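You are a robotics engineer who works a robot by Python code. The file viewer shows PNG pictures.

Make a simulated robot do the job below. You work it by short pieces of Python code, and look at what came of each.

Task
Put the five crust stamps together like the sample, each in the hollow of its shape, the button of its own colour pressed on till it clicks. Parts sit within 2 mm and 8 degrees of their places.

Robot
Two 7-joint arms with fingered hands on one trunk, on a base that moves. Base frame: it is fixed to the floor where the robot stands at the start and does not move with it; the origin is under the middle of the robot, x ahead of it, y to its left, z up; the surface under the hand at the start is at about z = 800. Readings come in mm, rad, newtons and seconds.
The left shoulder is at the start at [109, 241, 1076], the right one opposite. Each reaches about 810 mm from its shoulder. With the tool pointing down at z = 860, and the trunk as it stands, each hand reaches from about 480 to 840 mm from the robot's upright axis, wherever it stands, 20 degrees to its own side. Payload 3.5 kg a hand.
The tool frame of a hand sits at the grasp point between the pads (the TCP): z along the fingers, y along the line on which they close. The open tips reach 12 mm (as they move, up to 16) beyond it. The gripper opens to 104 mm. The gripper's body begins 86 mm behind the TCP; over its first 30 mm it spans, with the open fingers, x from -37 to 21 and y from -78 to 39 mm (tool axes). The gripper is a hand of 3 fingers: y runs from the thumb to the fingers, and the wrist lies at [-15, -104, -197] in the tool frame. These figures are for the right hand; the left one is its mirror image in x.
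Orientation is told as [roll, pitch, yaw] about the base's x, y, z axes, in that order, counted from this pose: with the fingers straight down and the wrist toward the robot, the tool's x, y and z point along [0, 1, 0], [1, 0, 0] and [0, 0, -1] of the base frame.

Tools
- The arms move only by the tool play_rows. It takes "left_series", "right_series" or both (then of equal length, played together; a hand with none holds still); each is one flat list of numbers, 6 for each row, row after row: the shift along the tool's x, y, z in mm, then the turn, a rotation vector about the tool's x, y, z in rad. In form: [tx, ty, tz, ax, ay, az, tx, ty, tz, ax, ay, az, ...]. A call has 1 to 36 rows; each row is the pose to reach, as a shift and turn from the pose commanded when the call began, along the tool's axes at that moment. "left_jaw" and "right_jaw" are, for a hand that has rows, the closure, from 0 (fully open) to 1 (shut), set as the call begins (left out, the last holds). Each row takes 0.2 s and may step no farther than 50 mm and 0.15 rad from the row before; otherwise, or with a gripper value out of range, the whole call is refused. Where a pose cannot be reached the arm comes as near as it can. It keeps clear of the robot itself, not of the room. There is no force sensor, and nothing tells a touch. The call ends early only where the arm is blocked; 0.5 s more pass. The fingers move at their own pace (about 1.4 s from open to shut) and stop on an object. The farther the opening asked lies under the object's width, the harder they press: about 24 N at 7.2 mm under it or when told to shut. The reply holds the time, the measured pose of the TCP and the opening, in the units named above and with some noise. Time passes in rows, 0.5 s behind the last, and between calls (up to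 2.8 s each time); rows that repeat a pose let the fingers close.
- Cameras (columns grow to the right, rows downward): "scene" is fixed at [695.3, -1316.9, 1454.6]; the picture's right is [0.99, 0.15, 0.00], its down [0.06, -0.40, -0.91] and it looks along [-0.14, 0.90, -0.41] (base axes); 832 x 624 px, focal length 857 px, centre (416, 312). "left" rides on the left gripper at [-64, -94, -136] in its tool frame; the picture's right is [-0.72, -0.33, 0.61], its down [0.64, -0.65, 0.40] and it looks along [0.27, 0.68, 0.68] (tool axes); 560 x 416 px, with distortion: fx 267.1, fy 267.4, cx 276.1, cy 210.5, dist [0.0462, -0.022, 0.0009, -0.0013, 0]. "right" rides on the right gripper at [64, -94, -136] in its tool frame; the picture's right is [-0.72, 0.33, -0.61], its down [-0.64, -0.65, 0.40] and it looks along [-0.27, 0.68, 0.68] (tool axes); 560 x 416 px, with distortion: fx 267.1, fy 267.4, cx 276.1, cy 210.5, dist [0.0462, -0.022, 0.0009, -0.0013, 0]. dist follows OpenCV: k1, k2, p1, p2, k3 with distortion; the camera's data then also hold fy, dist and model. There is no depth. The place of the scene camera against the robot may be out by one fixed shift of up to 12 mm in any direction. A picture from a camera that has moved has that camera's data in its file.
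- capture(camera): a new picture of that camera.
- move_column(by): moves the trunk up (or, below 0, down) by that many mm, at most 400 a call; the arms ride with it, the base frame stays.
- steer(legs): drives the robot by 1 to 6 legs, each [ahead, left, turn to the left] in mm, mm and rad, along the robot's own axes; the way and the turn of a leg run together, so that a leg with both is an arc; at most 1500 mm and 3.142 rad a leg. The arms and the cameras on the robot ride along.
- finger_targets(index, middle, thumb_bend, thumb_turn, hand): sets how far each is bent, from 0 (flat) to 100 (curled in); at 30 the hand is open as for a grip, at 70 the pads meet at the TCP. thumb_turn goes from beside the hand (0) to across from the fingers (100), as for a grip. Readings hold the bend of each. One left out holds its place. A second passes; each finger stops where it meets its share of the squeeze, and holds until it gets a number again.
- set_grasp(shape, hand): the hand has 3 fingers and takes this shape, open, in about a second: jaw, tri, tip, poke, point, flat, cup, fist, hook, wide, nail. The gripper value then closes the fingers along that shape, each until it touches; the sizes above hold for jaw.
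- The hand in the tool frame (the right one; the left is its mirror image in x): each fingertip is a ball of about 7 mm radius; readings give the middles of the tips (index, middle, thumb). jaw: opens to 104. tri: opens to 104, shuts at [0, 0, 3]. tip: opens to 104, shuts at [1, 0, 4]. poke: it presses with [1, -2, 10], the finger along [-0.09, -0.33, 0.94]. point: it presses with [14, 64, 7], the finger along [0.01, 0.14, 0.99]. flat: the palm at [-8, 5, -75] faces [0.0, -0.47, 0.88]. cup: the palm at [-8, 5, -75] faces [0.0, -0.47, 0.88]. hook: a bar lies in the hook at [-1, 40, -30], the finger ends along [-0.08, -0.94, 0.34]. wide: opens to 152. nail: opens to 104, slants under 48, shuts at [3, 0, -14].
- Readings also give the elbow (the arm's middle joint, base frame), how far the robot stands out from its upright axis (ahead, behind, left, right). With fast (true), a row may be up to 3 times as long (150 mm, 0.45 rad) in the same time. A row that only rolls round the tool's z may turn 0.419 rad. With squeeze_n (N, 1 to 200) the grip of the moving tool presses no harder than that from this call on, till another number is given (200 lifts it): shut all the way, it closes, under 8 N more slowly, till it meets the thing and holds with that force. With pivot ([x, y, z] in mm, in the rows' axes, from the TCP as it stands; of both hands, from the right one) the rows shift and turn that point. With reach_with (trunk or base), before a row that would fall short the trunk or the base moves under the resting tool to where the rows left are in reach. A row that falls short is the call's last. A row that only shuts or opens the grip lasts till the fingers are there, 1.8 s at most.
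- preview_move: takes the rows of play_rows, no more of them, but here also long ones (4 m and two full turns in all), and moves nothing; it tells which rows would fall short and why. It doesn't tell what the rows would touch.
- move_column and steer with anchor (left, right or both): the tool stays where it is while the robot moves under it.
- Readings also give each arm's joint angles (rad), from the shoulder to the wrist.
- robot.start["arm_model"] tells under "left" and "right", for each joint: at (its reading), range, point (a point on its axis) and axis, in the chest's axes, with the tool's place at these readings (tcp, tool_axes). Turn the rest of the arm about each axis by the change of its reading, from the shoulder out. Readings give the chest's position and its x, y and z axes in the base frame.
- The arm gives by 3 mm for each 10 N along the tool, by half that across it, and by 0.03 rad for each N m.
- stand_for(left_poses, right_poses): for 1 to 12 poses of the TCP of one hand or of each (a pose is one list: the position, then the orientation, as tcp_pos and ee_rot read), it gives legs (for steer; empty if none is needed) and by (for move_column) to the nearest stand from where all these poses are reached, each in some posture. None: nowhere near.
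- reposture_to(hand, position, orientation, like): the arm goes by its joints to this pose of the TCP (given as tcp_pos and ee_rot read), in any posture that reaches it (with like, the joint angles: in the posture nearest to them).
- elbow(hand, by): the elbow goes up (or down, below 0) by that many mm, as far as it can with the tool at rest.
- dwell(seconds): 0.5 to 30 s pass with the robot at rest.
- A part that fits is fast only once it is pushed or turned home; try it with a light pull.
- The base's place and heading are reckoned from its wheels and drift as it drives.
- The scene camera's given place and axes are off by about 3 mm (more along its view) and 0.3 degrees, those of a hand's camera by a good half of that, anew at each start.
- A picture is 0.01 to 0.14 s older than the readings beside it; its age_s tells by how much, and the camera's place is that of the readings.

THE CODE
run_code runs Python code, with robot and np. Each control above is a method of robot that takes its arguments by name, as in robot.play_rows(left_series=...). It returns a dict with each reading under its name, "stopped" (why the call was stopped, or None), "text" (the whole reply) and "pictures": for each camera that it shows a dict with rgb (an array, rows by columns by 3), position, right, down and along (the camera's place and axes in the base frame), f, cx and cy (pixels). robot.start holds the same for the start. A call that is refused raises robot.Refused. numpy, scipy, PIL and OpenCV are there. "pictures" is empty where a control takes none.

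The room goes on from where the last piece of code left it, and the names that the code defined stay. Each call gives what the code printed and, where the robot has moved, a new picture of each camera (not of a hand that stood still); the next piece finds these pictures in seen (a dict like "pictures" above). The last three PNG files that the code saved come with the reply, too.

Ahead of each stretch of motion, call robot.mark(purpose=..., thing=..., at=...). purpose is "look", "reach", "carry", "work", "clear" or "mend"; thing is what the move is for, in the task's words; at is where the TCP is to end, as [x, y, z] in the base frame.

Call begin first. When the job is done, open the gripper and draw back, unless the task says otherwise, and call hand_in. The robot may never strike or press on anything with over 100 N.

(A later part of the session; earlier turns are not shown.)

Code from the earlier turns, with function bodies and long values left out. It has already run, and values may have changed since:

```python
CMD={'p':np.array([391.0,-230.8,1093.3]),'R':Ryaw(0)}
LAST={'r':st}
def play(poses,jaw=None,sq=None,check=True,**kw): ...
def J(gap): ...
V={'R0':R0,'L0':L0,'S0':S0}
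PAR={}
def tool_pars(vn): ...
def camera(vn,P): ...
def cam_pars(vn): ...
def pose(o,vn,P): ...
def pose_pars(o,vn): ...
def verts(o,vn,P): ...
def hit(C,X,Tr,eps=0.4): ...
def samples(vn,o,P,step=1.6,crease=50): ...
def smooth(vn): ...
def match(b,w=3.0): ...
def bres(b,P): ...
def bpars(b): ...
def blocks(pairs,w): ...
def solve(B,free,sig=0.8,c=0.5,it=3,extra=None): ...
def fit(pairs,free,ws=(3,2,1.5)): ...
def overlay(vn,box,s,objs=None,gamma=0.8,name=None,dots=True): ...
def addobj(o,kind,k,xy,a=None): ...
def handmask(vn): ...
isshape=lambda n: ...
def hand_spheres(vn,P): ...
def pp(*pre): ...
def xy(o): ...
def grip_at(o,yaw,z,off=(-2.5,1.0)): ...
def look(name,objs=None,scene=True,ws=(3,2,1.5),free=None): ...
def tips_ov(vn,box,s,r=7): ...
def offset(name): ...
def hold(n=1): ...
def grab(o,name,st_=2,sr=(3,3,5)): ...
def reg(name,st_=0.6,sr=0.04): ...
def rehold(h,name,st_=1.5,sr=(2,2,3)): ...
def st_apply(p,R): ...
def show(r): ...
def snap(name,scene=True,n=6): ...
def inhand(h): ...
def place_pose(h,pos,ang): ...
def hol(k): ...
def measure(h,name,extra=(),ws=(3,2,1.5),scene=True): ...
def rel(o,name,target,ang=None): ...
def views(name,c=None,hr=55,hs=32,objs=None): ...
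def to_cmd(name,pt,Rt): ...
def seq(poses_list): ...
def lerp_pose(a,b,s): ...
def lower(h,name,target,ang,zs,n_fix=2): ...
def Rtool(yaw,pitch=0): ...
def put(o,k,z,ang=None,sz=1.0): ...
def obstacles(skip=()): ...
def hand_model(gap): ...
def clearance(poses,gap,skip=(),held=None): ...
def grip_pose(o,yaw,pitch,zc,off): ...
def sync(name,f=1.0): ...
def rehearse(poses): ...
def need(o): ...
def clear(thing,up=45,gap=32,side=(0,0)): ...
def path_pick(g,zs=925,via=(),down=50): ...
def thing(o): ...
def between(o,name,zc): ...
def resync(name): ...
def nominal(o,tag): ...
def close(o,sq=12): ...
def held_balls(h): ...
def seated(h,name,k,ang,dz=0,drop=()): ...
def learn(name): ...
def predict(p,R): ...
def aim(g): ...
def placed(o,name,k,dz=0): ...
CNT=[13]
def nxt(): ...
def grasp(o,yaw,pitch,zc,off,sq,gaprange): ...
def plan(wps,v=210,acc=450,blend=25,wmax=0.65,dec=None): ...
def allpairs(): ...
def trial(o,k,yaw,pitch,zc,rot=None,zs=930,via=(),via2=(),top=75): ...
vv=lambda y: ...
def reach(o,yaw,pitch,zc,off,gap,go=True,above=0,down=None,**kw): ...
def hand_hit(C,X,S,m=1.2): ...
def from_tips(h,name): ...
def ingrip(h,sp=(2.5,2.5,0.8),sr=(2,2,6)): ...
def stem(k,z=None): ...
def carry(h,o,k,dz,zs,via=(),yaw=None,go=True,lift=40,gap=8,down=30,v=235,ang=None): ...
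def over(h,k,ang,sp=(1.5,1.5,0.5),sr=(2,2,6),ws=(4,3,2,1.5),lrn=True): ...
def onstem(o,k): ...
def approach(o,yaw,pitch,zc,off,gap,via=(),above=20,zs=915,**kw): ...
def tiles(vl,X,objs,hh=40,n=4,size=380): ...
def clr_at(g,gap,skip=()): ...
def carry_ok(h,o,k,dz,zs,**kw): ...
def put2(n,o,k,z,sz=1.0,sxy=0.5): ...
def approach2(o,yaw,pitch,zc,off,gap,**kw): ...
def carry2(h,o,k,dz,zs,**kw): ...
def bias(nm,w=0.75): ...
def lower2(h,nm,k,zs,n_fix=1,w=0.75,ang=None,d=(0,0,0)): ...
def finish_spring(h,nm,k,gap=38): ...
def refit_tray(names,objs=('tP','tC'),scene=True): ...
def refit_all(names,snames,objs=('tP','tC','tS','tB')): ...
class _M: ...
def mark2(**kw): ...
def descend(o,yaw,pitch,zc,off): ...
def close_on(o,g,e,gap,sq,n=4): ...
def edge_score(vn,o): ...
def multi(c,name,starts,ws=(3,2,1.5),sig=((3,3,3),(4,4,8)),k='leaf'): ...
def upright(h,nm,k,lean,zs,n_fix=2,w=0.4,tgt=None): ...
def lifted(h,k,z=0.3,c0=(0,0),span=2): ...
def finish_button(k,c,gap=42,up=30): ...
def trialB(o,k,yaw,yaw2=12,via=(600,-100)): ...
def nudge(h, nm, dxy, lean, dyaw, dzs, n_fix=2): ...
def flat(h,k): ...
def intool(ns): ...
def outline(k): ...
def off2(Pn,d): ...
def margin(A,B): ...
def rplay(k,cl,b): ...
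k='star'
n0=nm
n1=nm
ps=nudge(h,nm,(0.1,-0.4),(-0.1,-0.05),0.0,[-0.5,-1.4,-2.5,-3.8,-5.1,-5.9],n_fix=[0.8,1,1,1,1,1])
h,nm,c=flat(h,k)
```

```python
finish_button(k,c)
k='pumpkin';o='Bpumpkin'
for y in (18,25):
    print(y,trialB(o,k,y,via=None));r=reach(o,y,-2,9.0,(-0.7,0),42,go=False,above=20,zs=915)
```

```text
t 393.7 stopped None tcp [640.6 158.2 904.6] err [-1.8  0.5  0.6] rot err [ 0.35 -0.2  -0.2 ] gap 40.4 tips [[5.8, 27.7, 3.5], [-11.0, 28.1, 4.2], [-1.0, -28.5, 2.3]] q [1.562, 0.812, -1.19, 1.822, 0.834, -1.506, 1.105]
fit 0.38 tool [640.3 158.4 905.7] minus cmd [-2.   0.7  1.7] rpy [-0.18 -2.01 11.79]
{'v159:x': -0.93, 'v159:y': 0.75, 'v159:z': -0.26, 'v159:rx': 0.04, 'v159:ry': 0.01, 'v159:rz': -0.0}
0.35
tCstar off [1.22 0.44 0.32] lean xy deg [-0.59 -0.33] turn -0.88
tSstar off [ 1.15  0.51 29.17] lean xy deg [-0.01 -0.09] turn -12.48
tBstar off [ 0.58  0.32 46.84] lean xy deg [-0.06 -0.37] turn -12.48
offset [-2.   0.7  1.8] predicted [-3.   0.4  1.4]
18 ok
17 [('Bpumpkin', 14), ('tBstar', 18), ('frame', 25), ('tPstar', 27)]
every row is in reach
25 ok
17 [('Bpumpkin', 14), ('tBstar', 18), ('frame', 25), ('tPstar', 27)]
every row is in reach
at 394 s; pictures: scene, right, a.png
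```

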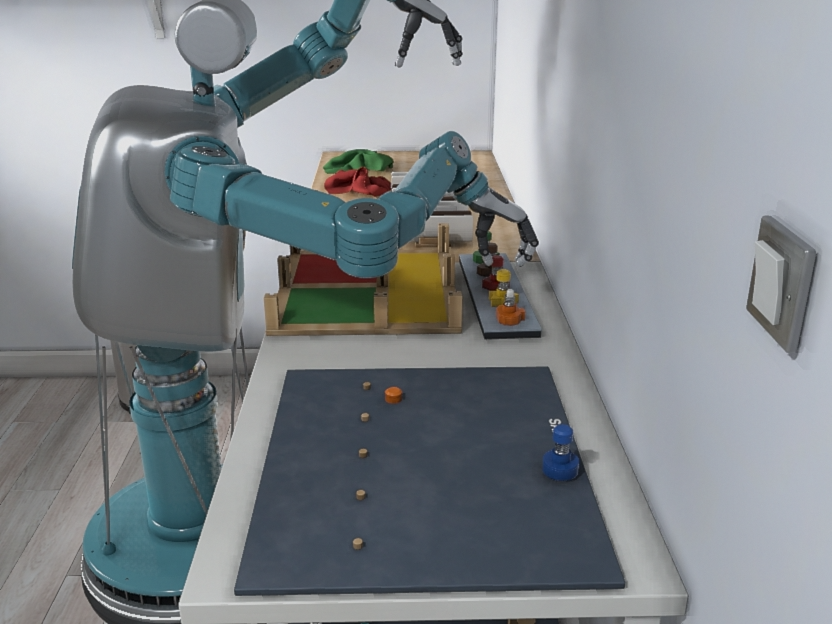

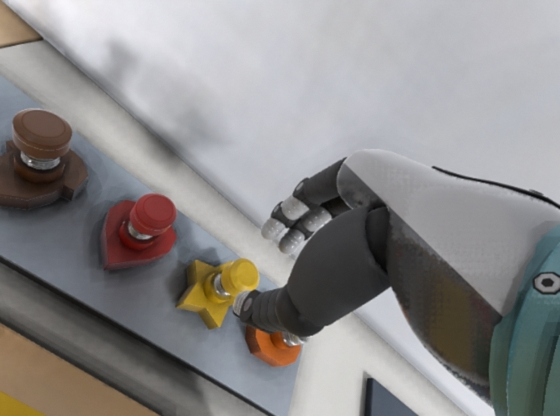

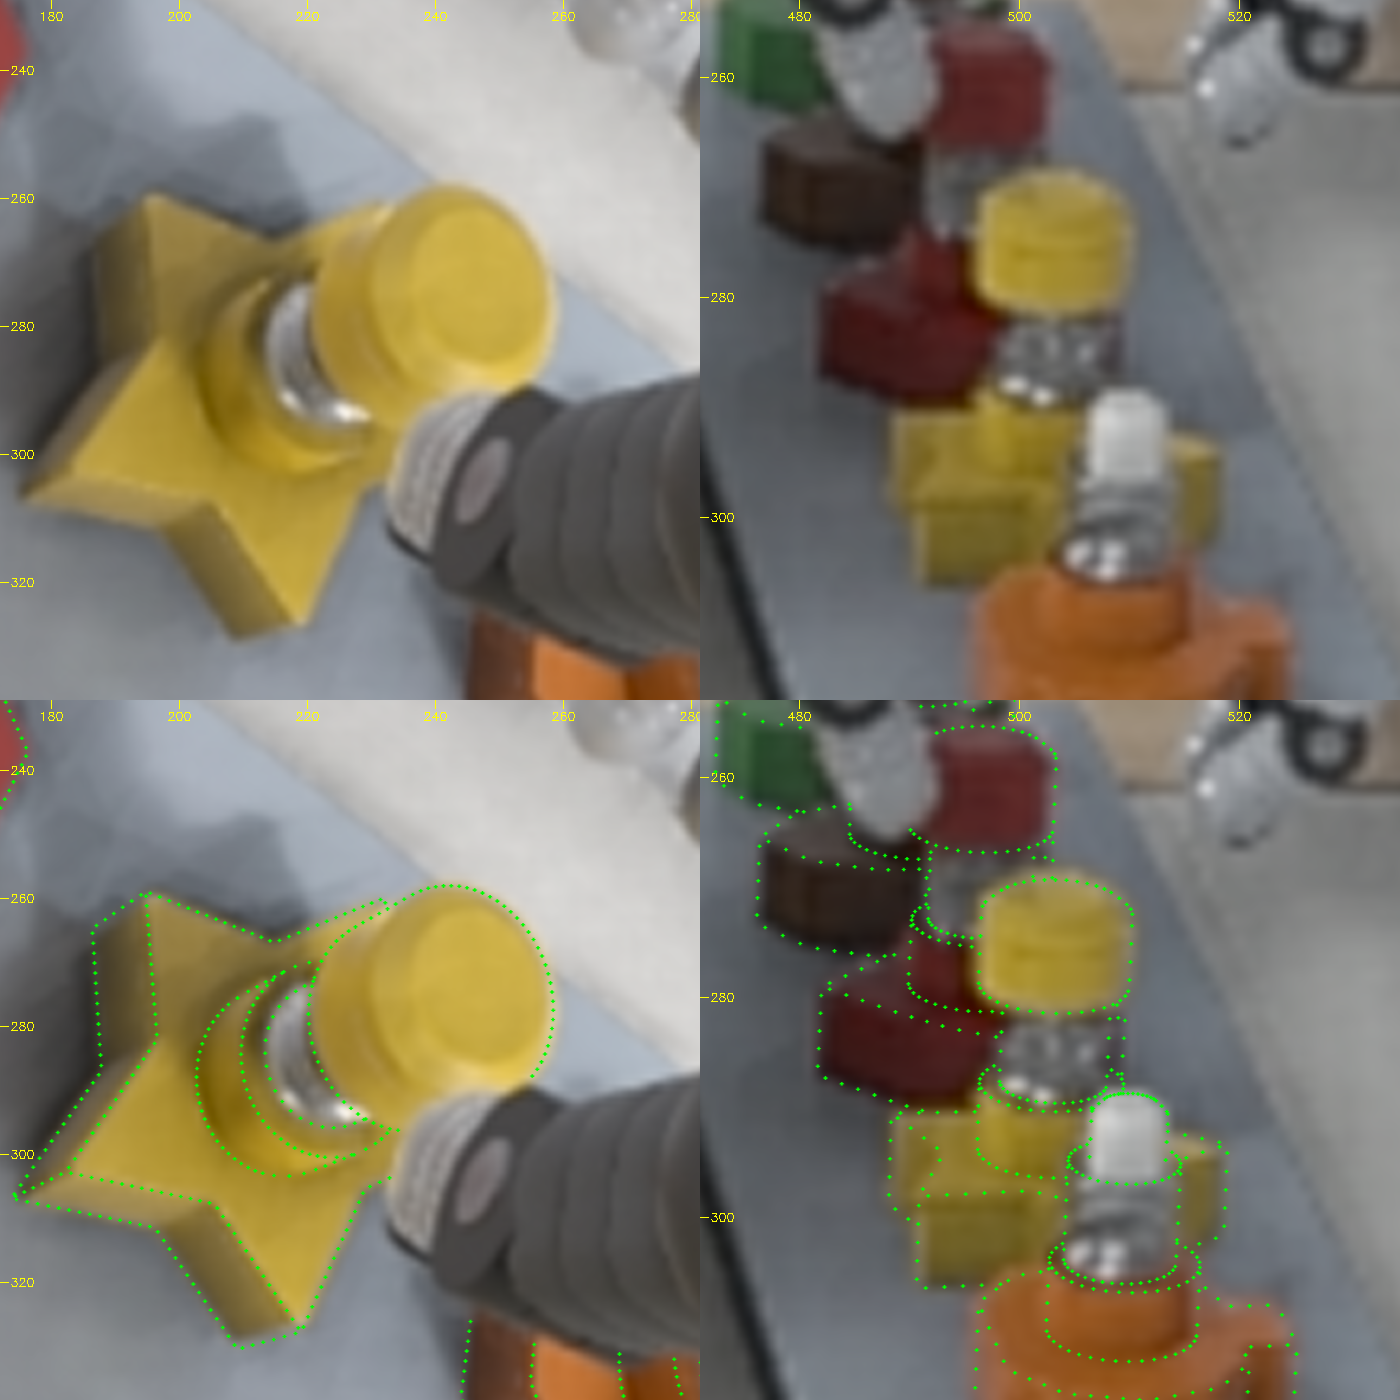

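```python
print([(g_,xy(g_).round(0)) for g_ in ('G0','G1')],clr_at(grip_pose(o,22,-2,9.0,(-0.9,-0.5)),42))
r=approach(o,22,-2,9.0,(-0.7,0),42,above=20,zs=915)
```

```text
[('G0', array([ 453., -184.])), ('G1', array([ 469., -274.]))] [('Bpumpkin', 8), ('G0', 29), ('G1', 39), ('G2', 129)]
17 [('Bpumpkin', 14), ('tBstar', 18), ('frame', 25), ('tPstar', 27)]
t 397.5 stopped None tcp [ 501.3 -211.   843.4] err [-1.5 -0.3  1.1] rot err [ 0.13 -0.07  0.07] gap 40.4 tips [[5.8, 27.7, 3.5], [-11.0, 28.1, 4.2], [-1.0, -28.5, 2.3]] q [1.475, 2.15, -1.576, 2.14, 1.567, -0.545, 0.007]
fit 0.21 tool [ 501.1 -210.6  843.7] minus cmd [-1.7  0.2  1.4] rpy [-0.06 -2.21 22.25]
{'v160:x': -0.35, 'v160:y': -0.99, 'v160:z': 0.37, 'v160:rx': -0.01, 'v160:ry': 0.0, 'v160:rz': -0.01}
moved [0.01 0.02]
{'Bpumpkin:x': 499.52, 'Bpumpkin:y': -211.06}
at 398 s; pictures: scene, right, a.png
```

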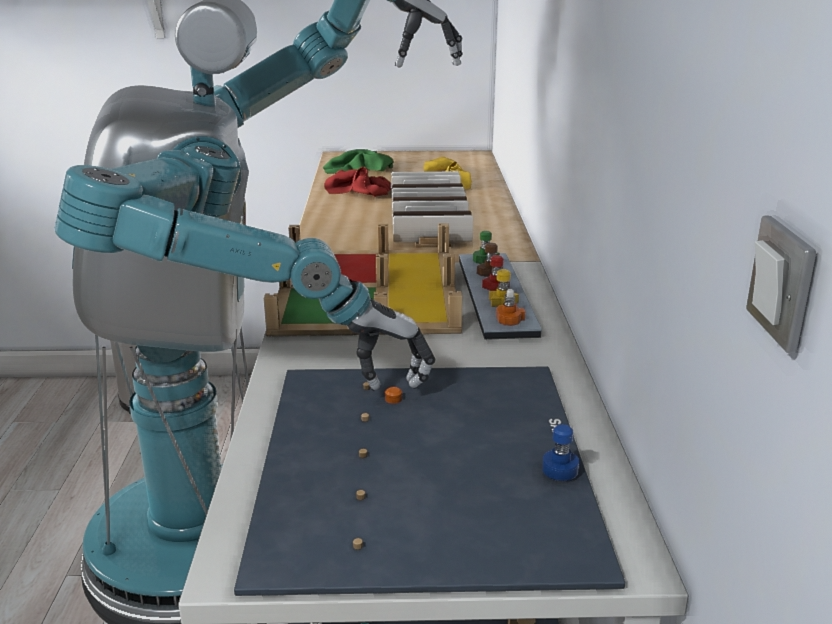

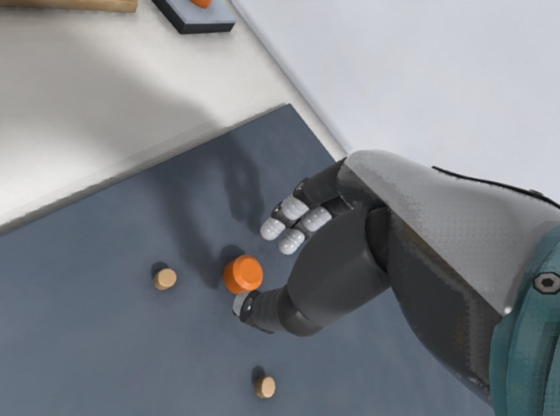

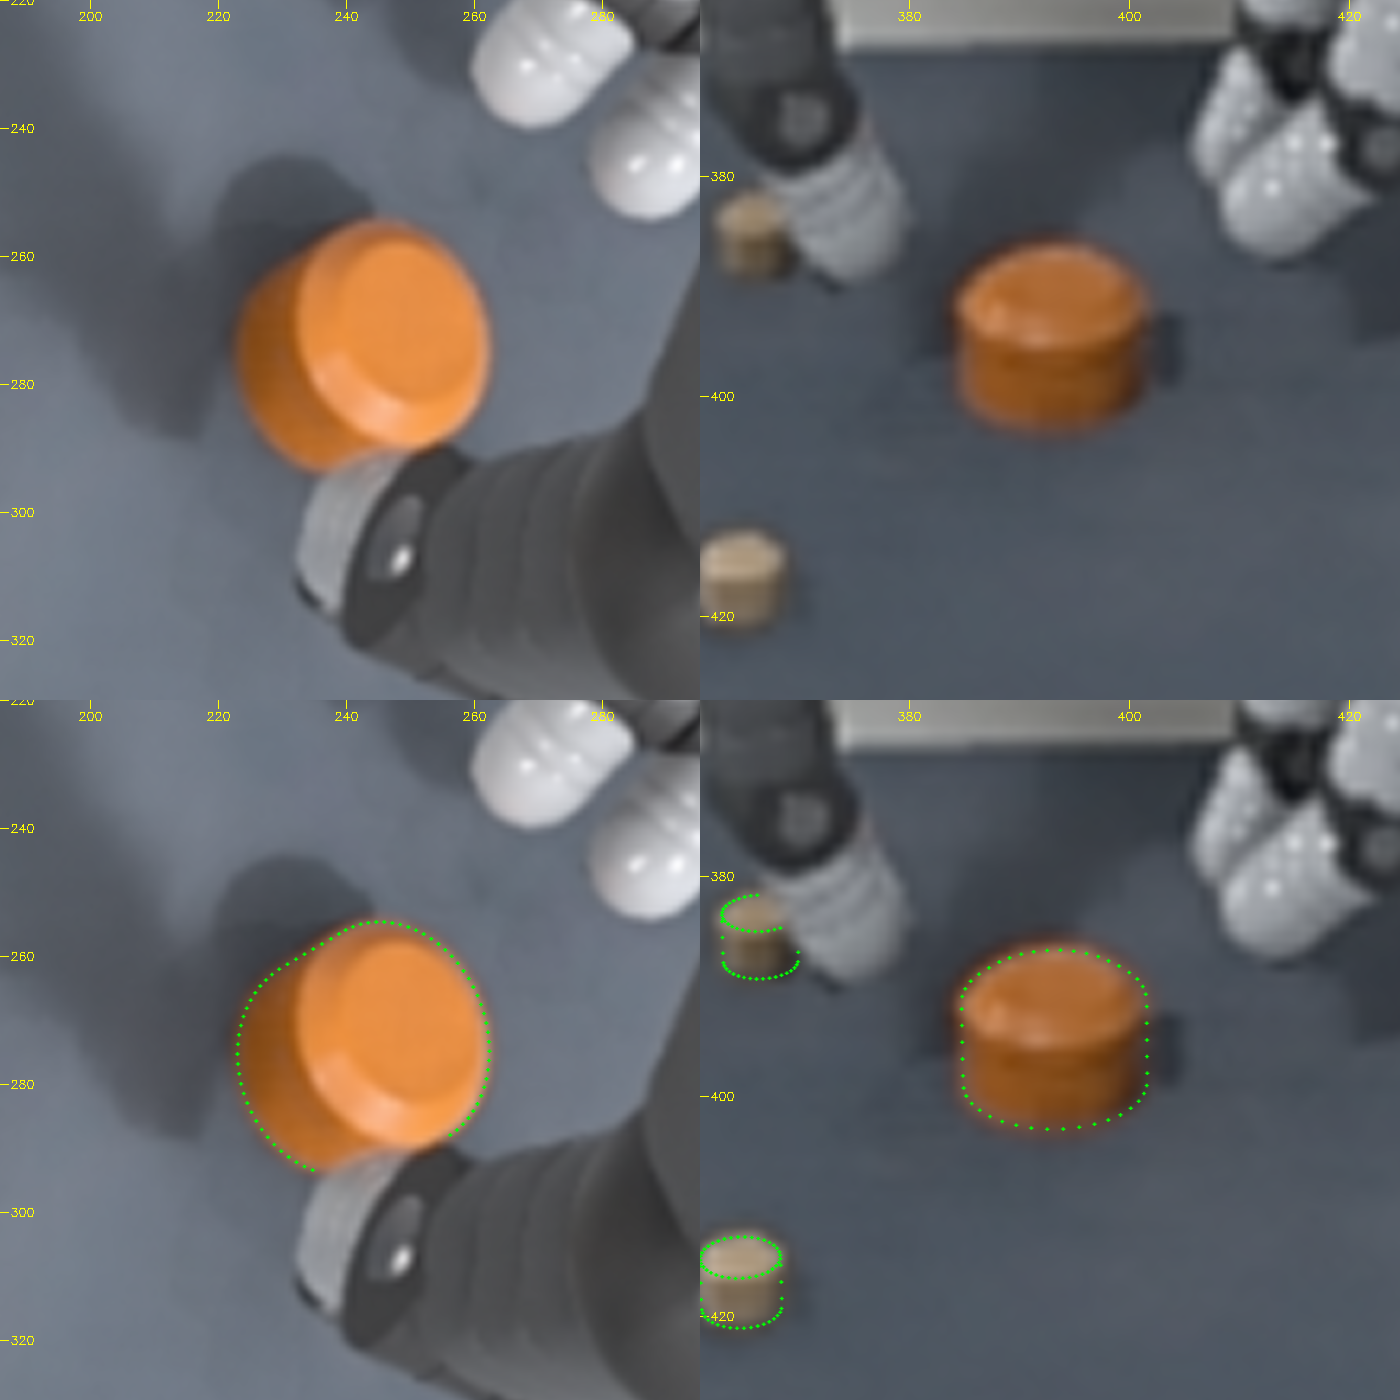

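```python
g,e=descend(o,22,-2,9.0,(-0.9,-0.5))
```

```text
offset [-1.7  0.2  1.4] predicted [-3.7  0.2  0.7]
t 398.7 stopped None tcp [ 500.8 -209.9  823.1] err [-1.2  0.3  1.2] rot err [ 0.13 -0.07  0.07] gap 40.4 tips [[5.8, 27.7, 3.5], [-11.0, 28.1, 4.2], [-0.3, -28.8, 3.1]] q [1.459, 2.129, -1.639, 2.133, 1.506, -0.476, 0.04]
fit 0.3 tool [ 499.1 -210.   823.6] minus cmd [-3.   0.3  1.6] rpy [-0.1  -2.2  22.25]
{'v161:x': -0.65, 'v161:y': 0.0, 'v161:z': 0.42, 'v161:rx': 0.0, 'v161:ry': -0.0, 'v161:rz': -0.01}
offset [-3.   0.3  1.6] predicted [-3.3  0.2  0.8]
Bpumpkin in tool [-1.12 -0.15  3.86]
to correct [ 0.44 -0.07 -0.55]
at 399 s; pictures: scene, right, a.png
```

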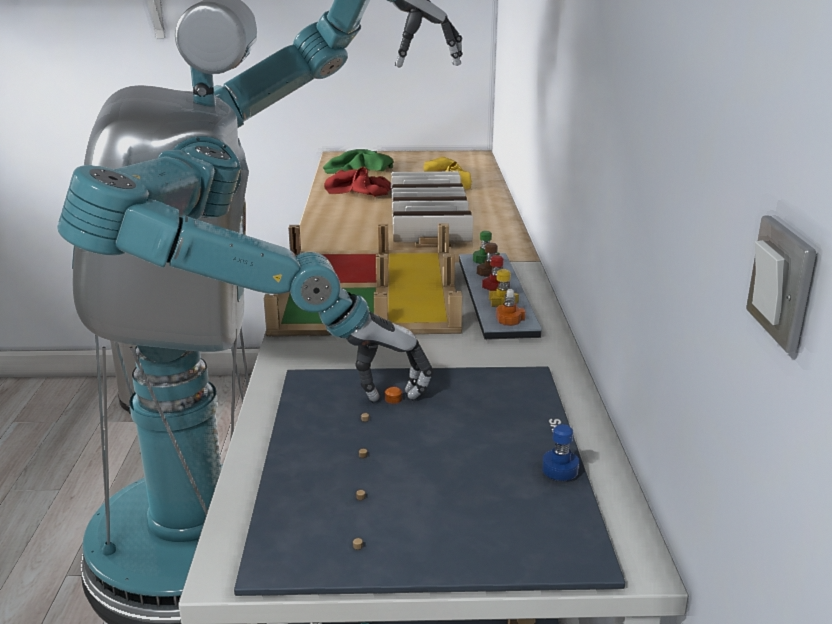

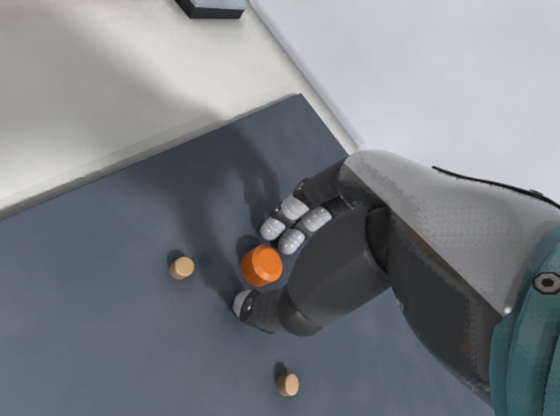

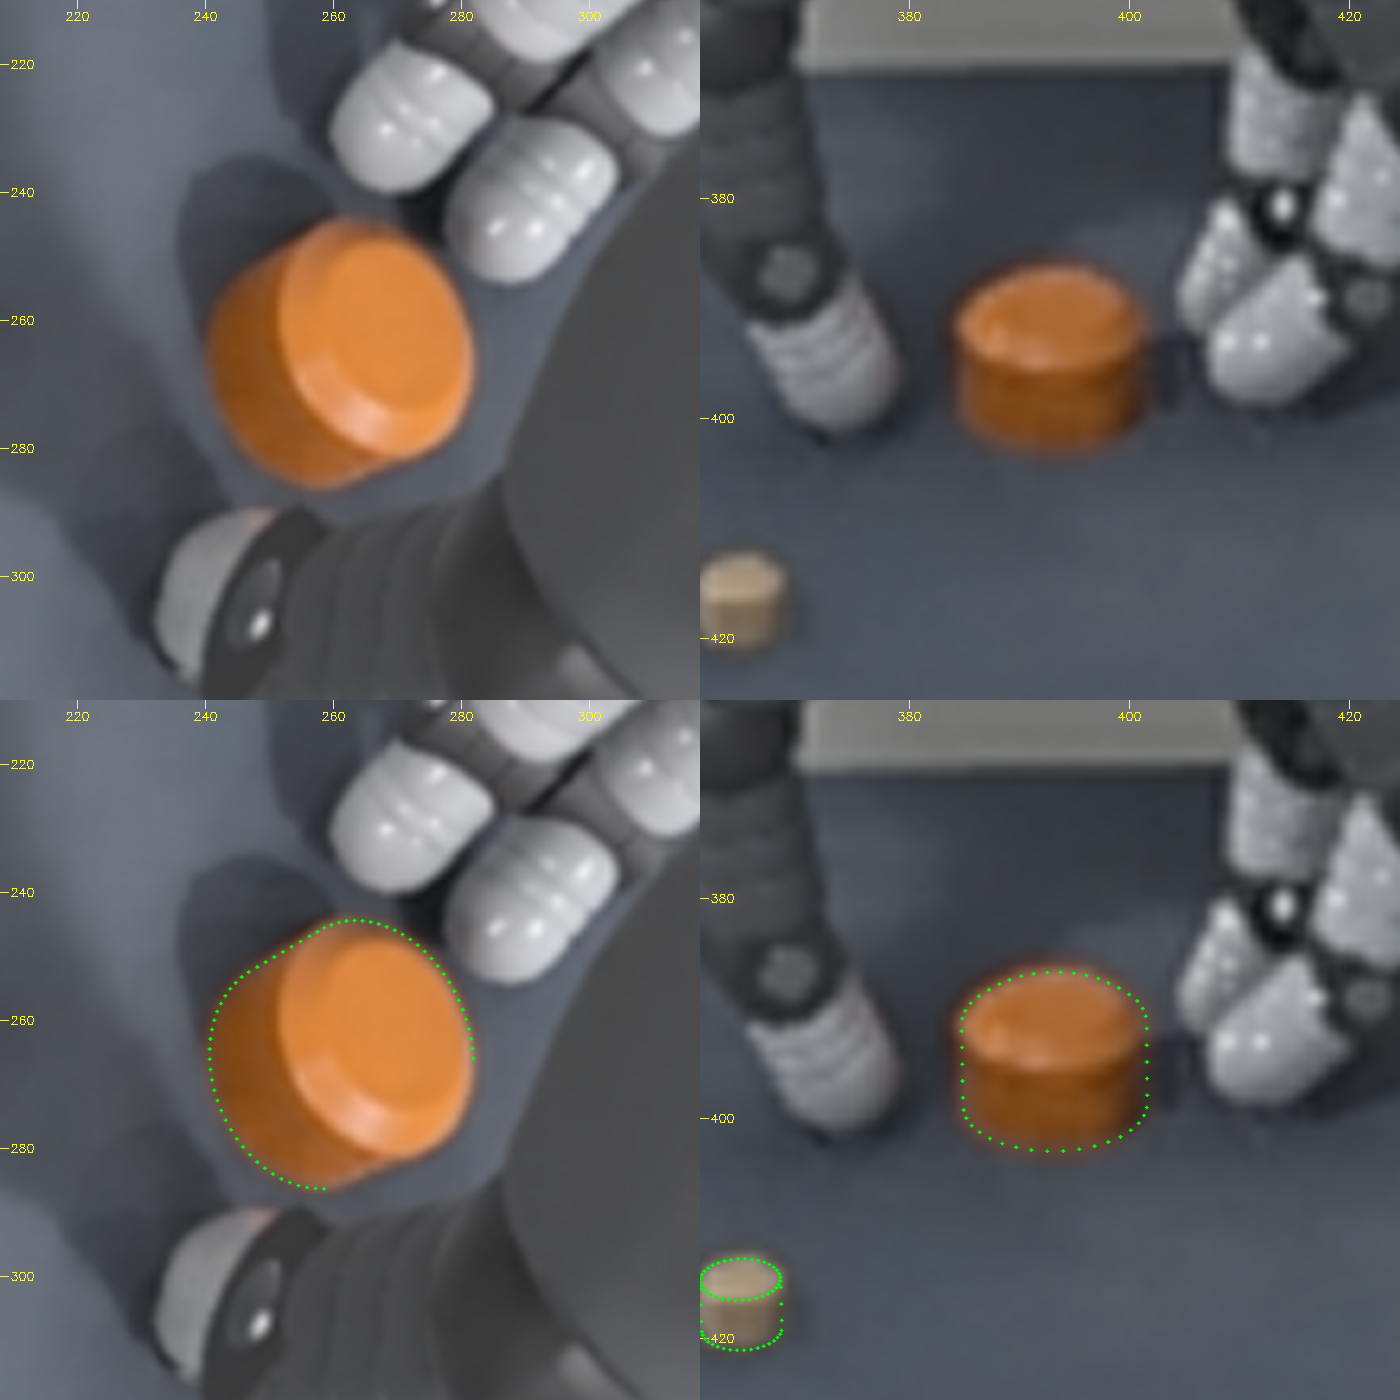

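```python
h=close_on(o,g,e,16,8,n=3)
h=ingrip(h,sr=(2,2,0))
carry(h,o,k,61.5,914,gap=20,yaw=12,down=20,sq=6,pre=(0.5,1.5),go=False)
```

```text
t 399.9 stopped None tcp [ 500.6 -210.1  821.8] err [-1.9  0.2  0.4] rot err [ 0.13 -0.07  0.12] gap 24.1 tips [[5.1, 17.4, 3.8], [-10.7, 18.3, 2.8], [0.0, -17.0, 2.3]] q [1.457, 2.126, -1.639, 2.131, 1.504, -0.475, 0.042]
fit 0.29 tool [ 499.6 -209.7  823. ] minus cmd [-2.9  0.7  1.6] rpy [-0.01 -2.11 22.15]
{'v162:x': 1.26, 'v162:y': -0.24, 'v162:z': 0.15, 'v162:rx': -0.01, 'v162:ry': -0.0, 'v162:rz': 0.02}
axis from tips [-3.3  1.2]
{'hBpumpkin162:x': -0.66, 'hBpumpkin162:y': -2.5, 'hBpumpkin162:z': -12.11, 'hBpumpkin162:rx': -0.11, 'hBpumpkin162:ry': 2.18, 'hBpumpkin162:rz': -22.0}
fit 0.23 sd [0.34, 0.25, 0.37, 1.53, 1.62, 0.0]
19 place yaw 12 [('G0', 30), ('frame', 37), ('G1', 42), ('tBstar', 48)]
every row is in reach
at 400 s; pictures: scene, right, a.png
```

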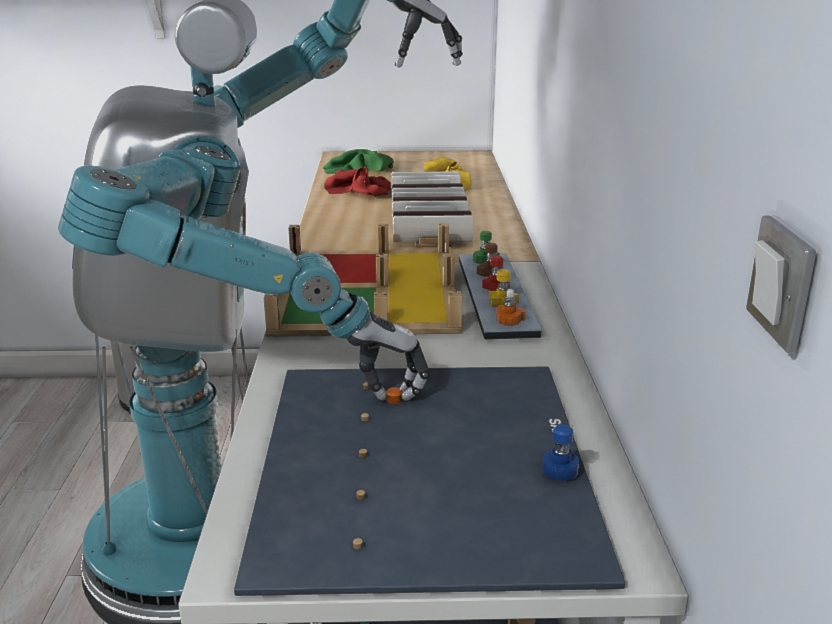

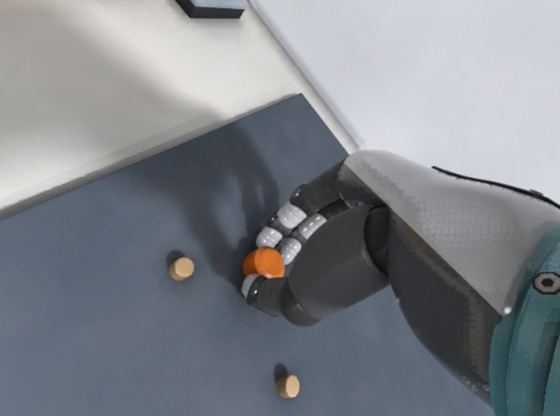

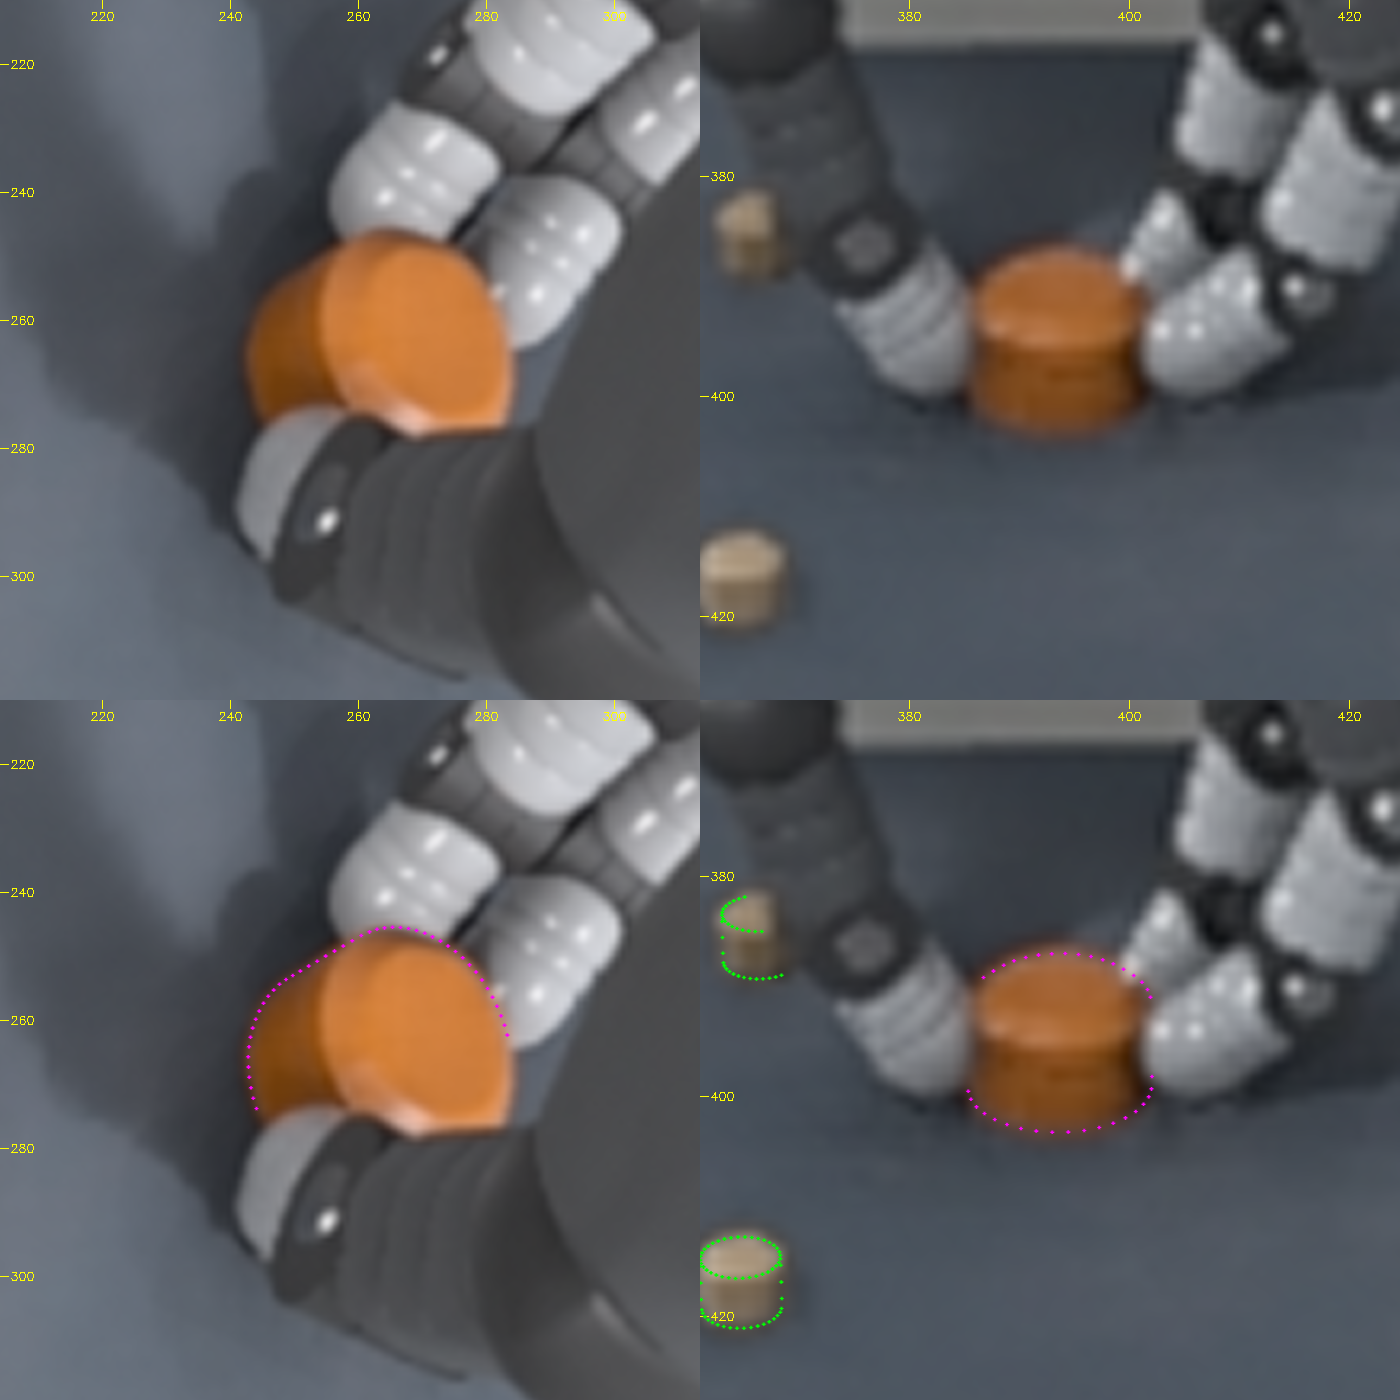

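```python
h=ingrip(h,sp=(1.5,1.5,0.8),sr=(2,2,0))
rd=V['R'+str(CNT[0])]['read'];print(rd['clock'],rd['right_finger_gap'],rd['right_fingertips'],rd['right_bend'])
for n in ('107','108','109','123','140','151','162'):
    rd=V['R'+n]['read'];print(n,rd['right_finger_gap'],rd['right_bend'],[(k_,round(float(v),2)) for k_,v in PAR.items() if k_.startswith('hB') and n+':' in k_ and k_[-2:] in (':x',':y')])
```

```text
fit 0.28 tool [ 499.6 -209.7  823. ] minus cmd [-2.9  0.7  1.6] rpy [-0.01 -2.11 22.15]
{'v163:x': 1.26, 'v163:y': -0.25, 'v163:z': 0.15, 'v163:rx': -0.01, 'v163:ry': -0.0, 'v163:rz': 0.02}
axis from tips [-3.3  1.2]
{'hBpumpkin163:x': -0.63, 'hBpumpkin163:y': -2.54, 'hBpumpkin163:z': -12.13, 'hBpumpkin163:rx': -0.26, 'hBpumpkin163:ry': 2.23, 'hBpumpkin163:rz': -22.0}
fit 0.22 sd [0.34, 0.25, 0.37, 1.5, 1.6, 0.0]
399.9 24.1 [[5.1, 17.4, 3.8], [-10.7, 18.3, 2.8], [0.0, -17.0, 2.3]] [63.0, 63.0, 60.0, 100.0]
107 41.1 [54.0, 54.0, 55.0, 100.0] []
108 18.8 [64.0, 64.0, 62.0, 100.0] [('hBleaf108:x', -2.58), ('hBleaf108:y', -1.89)]
109 17.4 [63.0, 64.0, 62.0, 100.0] [('hBleaf109:x', -2.72), ('hBleaf109:y', -0.94)]
123 21.6 [62.0, 63.0, 62.0, 100.0] [('hBacorn123:x', -0.54), ('hBacorn123:y', -1.1)]
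140 22.5 [62.0, 63.0, 61.0, 100.0] [('hBheart140:x', -0.41), ('hBheart140:y', -1.12)]
151 20.8 [62.0, 63.0, 62.0, 100.0] [('hBstar151:x', -0.61), ('hBstar151:y', -0.88)]
162 24.1 [63.0, 63.0, 60.0, 100.0] [('hBpumpkin162:x', -0.66), ('hBpumpkin162:y', -2.5)]
at 400 s; pictures: a.png
```

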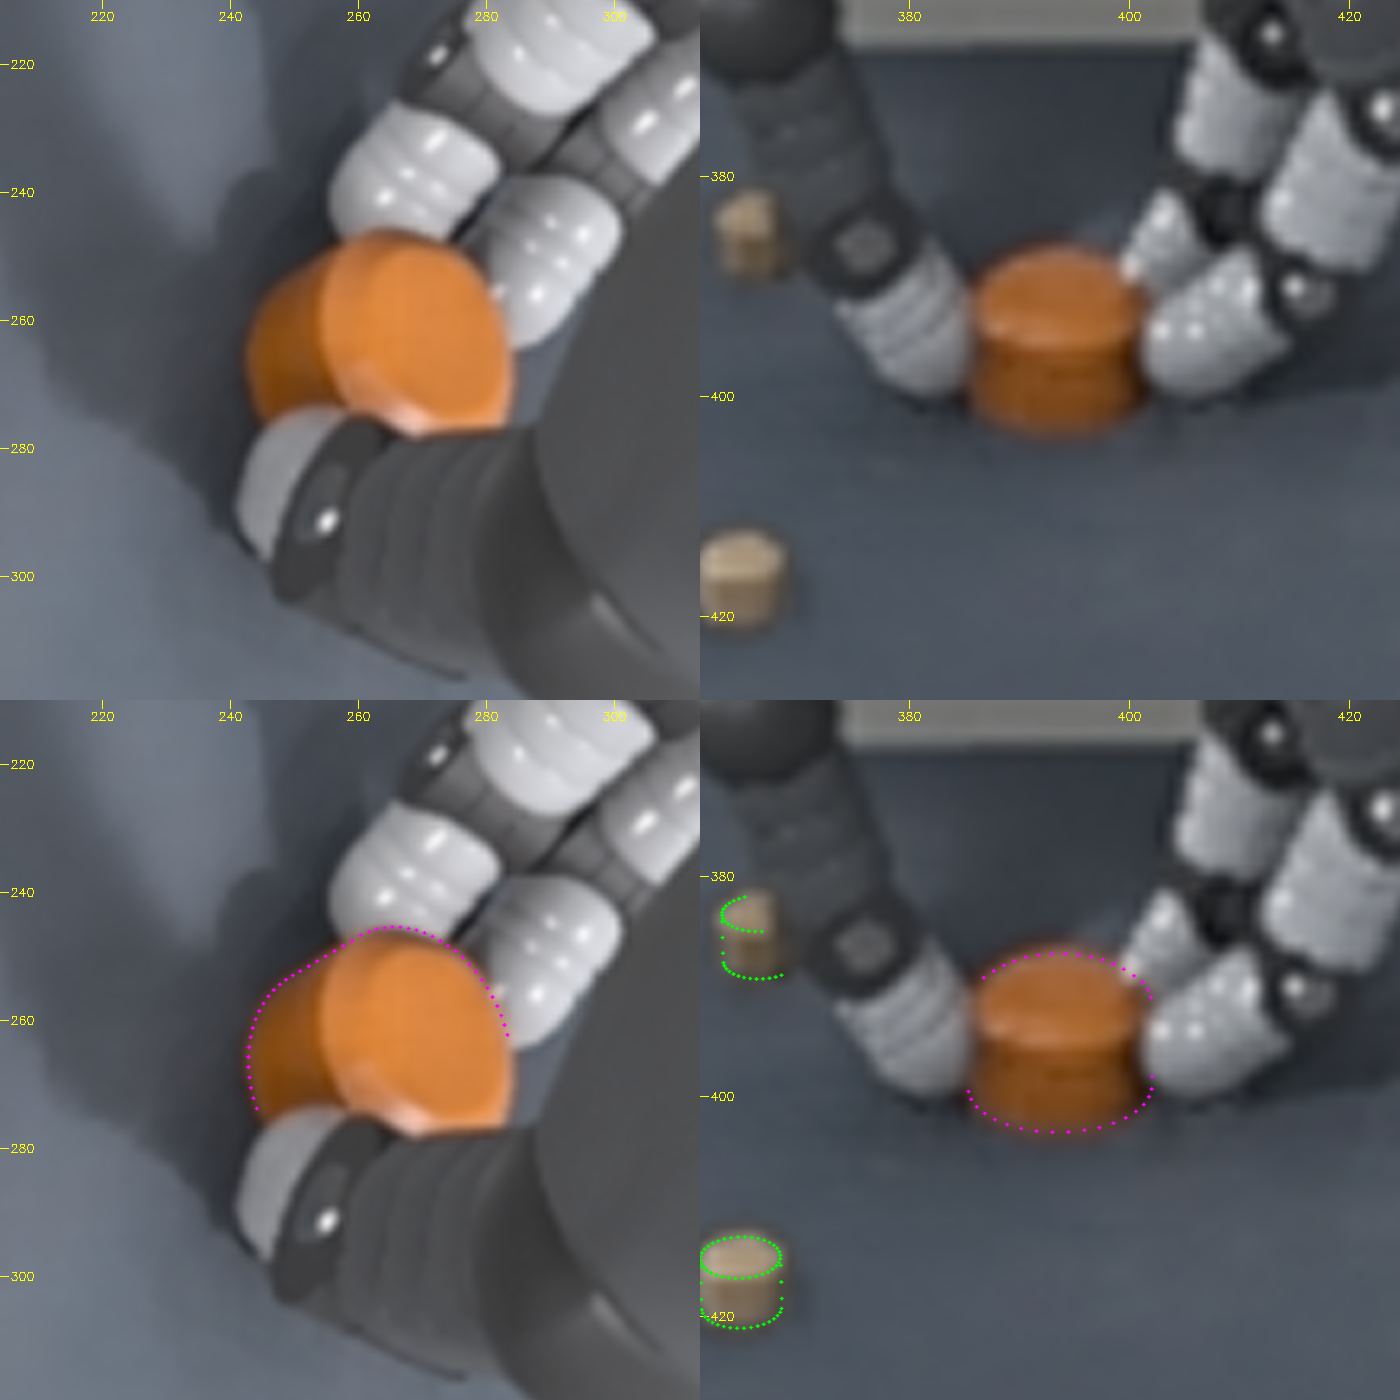

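```python
p0=CMD['p'].copy()
robot.mark(purpose='carry',thing='pumpkin button',at=(stem(k)+[0,0,73]).round(1).tolist())
r=play([(p0+[0,0,dz],CMD['R']) for dz in (0.4,1.5,3.5,5)],sq=6)
h=ingrip(h,sp=(1.5,1.5,0.8),sr=(2,2,0))
```

```text
t 401.1 stopped None tcp [ 499.1 -209.9  826.1] err [-3.4  0.4 -0.3] rot err [ 0.13 -0.07  0.07] gap 21.8 tips [[5.1, 17.4, 3.8], [-11.2, 17.4, 2.8], [-0.6, -17.9, 3.2]] q [1.457, 2.135, -1.627, 2.136, 1.518, -0.485, 0.033]
fit 0.2 tool [ 498.9 -210.1  826.7] minus cmd [-3.6  0.3  0.3] rpy [-0.06 -2.19 22.2 ]
{'v164:x': 0.3, 'v164:y': -0.01, 'v164:z': 0.29, 'v164:rx': -0.0, 'v164:ry': 0.0, 'v164:rz': 0.0}
axis from tips [-2.7  0.7]
{'hBpumpkin164:x': -1.25, 'hBpumpkin164:y': -2.35, 'hBpumpkin164:z': -12.8, 'hBpumpkin164:rx': -0.32, 'hBpumpkin164:ry': 1.93, 'hBpumpkin164:rz': -22.0}
fit 0.18 sd [0.31, 0.23, 0.33, 1.41, 1.57, 0.0]
at 401 s; pictures: scene, right, a.png
```

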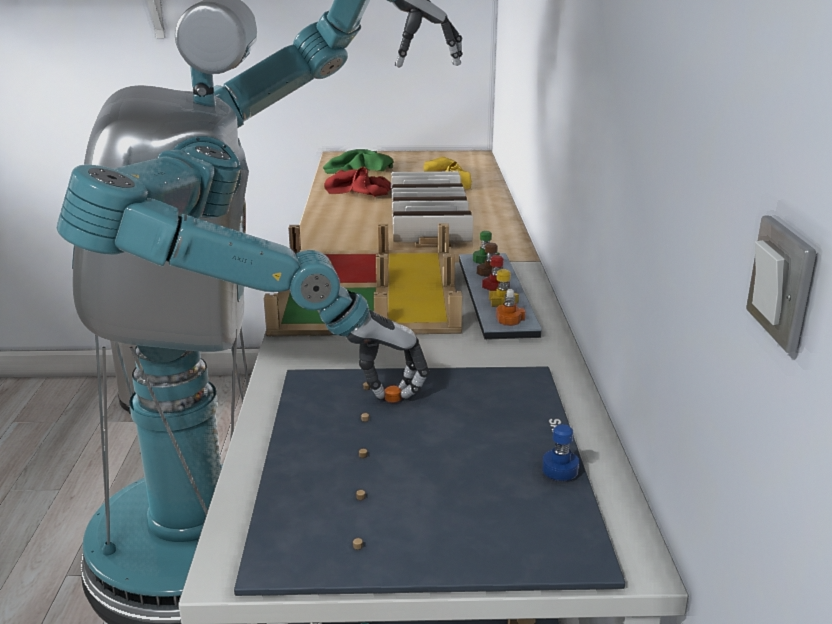

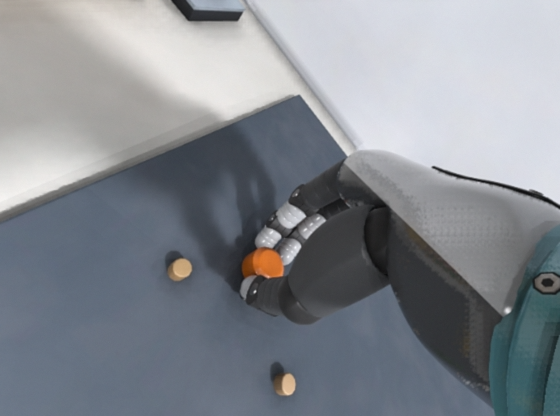

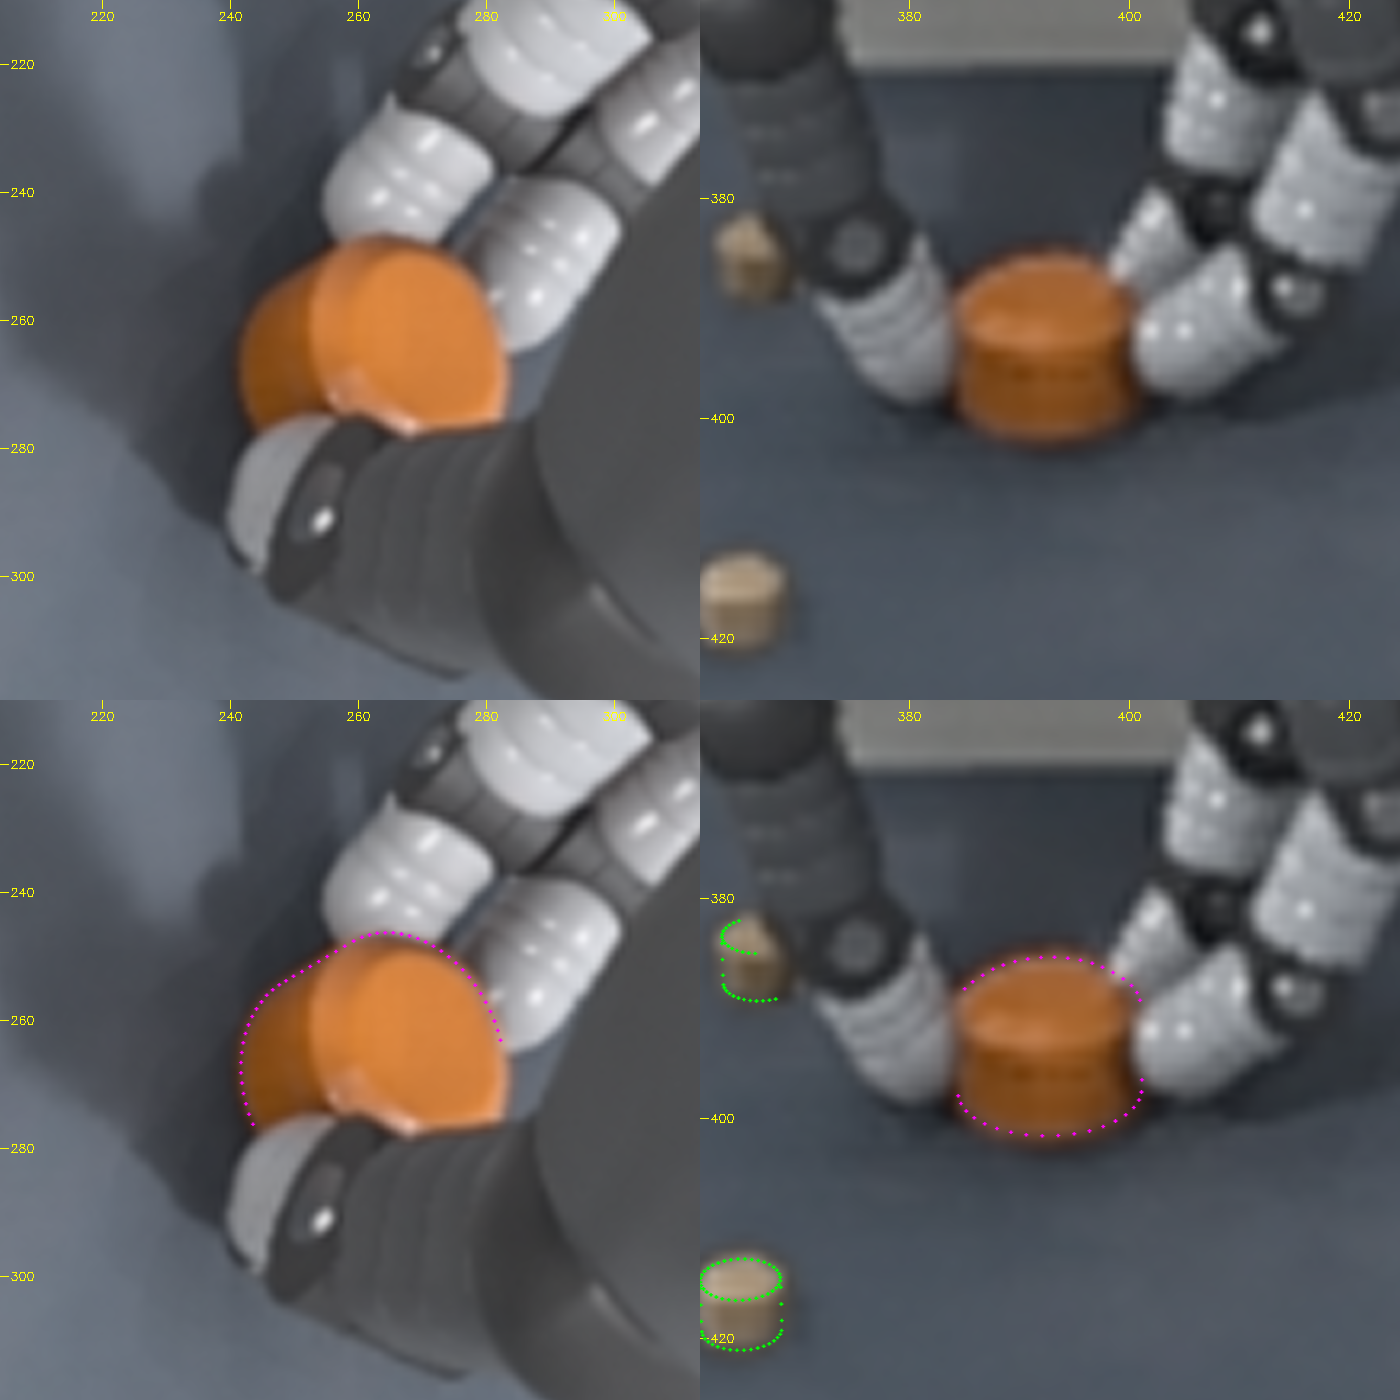

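```python
PAR[h+':rx']=-0.1;PAR[h+':ry']=2.1
carry_ok(h,o,k,61.5,914,gap=20,yaw=12,down=20,sq=6,lift=35)
assert LAST['r']['right_finger_gap']>12
h,nm=over(h,k,None,sp=(1.5,1.5,0.7),sr=(2,2,0))
for o_ in ('tP','tC','tS'): rel(o_+k,nm,hol(k),PAR['tray:a'])
```

```text
17 place yaw 12 [('G0', 33), ('frame', 38), ('G1', 44), ('tBstar', 49)]
t 404.9 stopped None tcp [657.3  86.9 892.7] err [-1.7  0.1  1.2] rot err [ 0.15 -0.16  0.16] gap 21.4 tips [[5.1, 17.4, 3.8], [-11.2, 17.4, 2.8], [0.3, -17.2, 2.7]] q [1.511, 1.025, -1.157, 1.869, 0.894, -1.368, 0.995]
{'hBpumpkin165:x': -0.91, 'hBpumpkin165:y': -2.88, 'hBpumpkin165:z': -12.86, 'hBpumpkin165:rx': -0.08, 'hBpumpkin165:ry': 2.26, 'hBpumpkin165:rz': -22.0}
fit 0.32 sd [0.37, 0.25, 0.41, 1.54, 1.67, 0.0]
hBpumpkin165 off [ 1.67 -0.28 62.62] lean xy deg [-0.18 -0.17] turn None
offset [-1.8  0.5  2.5] predicted [-2.9  0.4  1.3]
tPpumpkin off [ 0.4   0.27 -3.88] lean xy deg [0.03 0.07] turn -0.12
tCpumpkin off [ 0.77  0.91 -0.38] lean xy deg [-0.12  0.11] turn 1.13
tSpumpkin off [-0.04 -0.46 29.2 ] lean xy deg [ 0.03 -0.32] turn -12.48
at 405 s; pictures: scene, right, a.png
```

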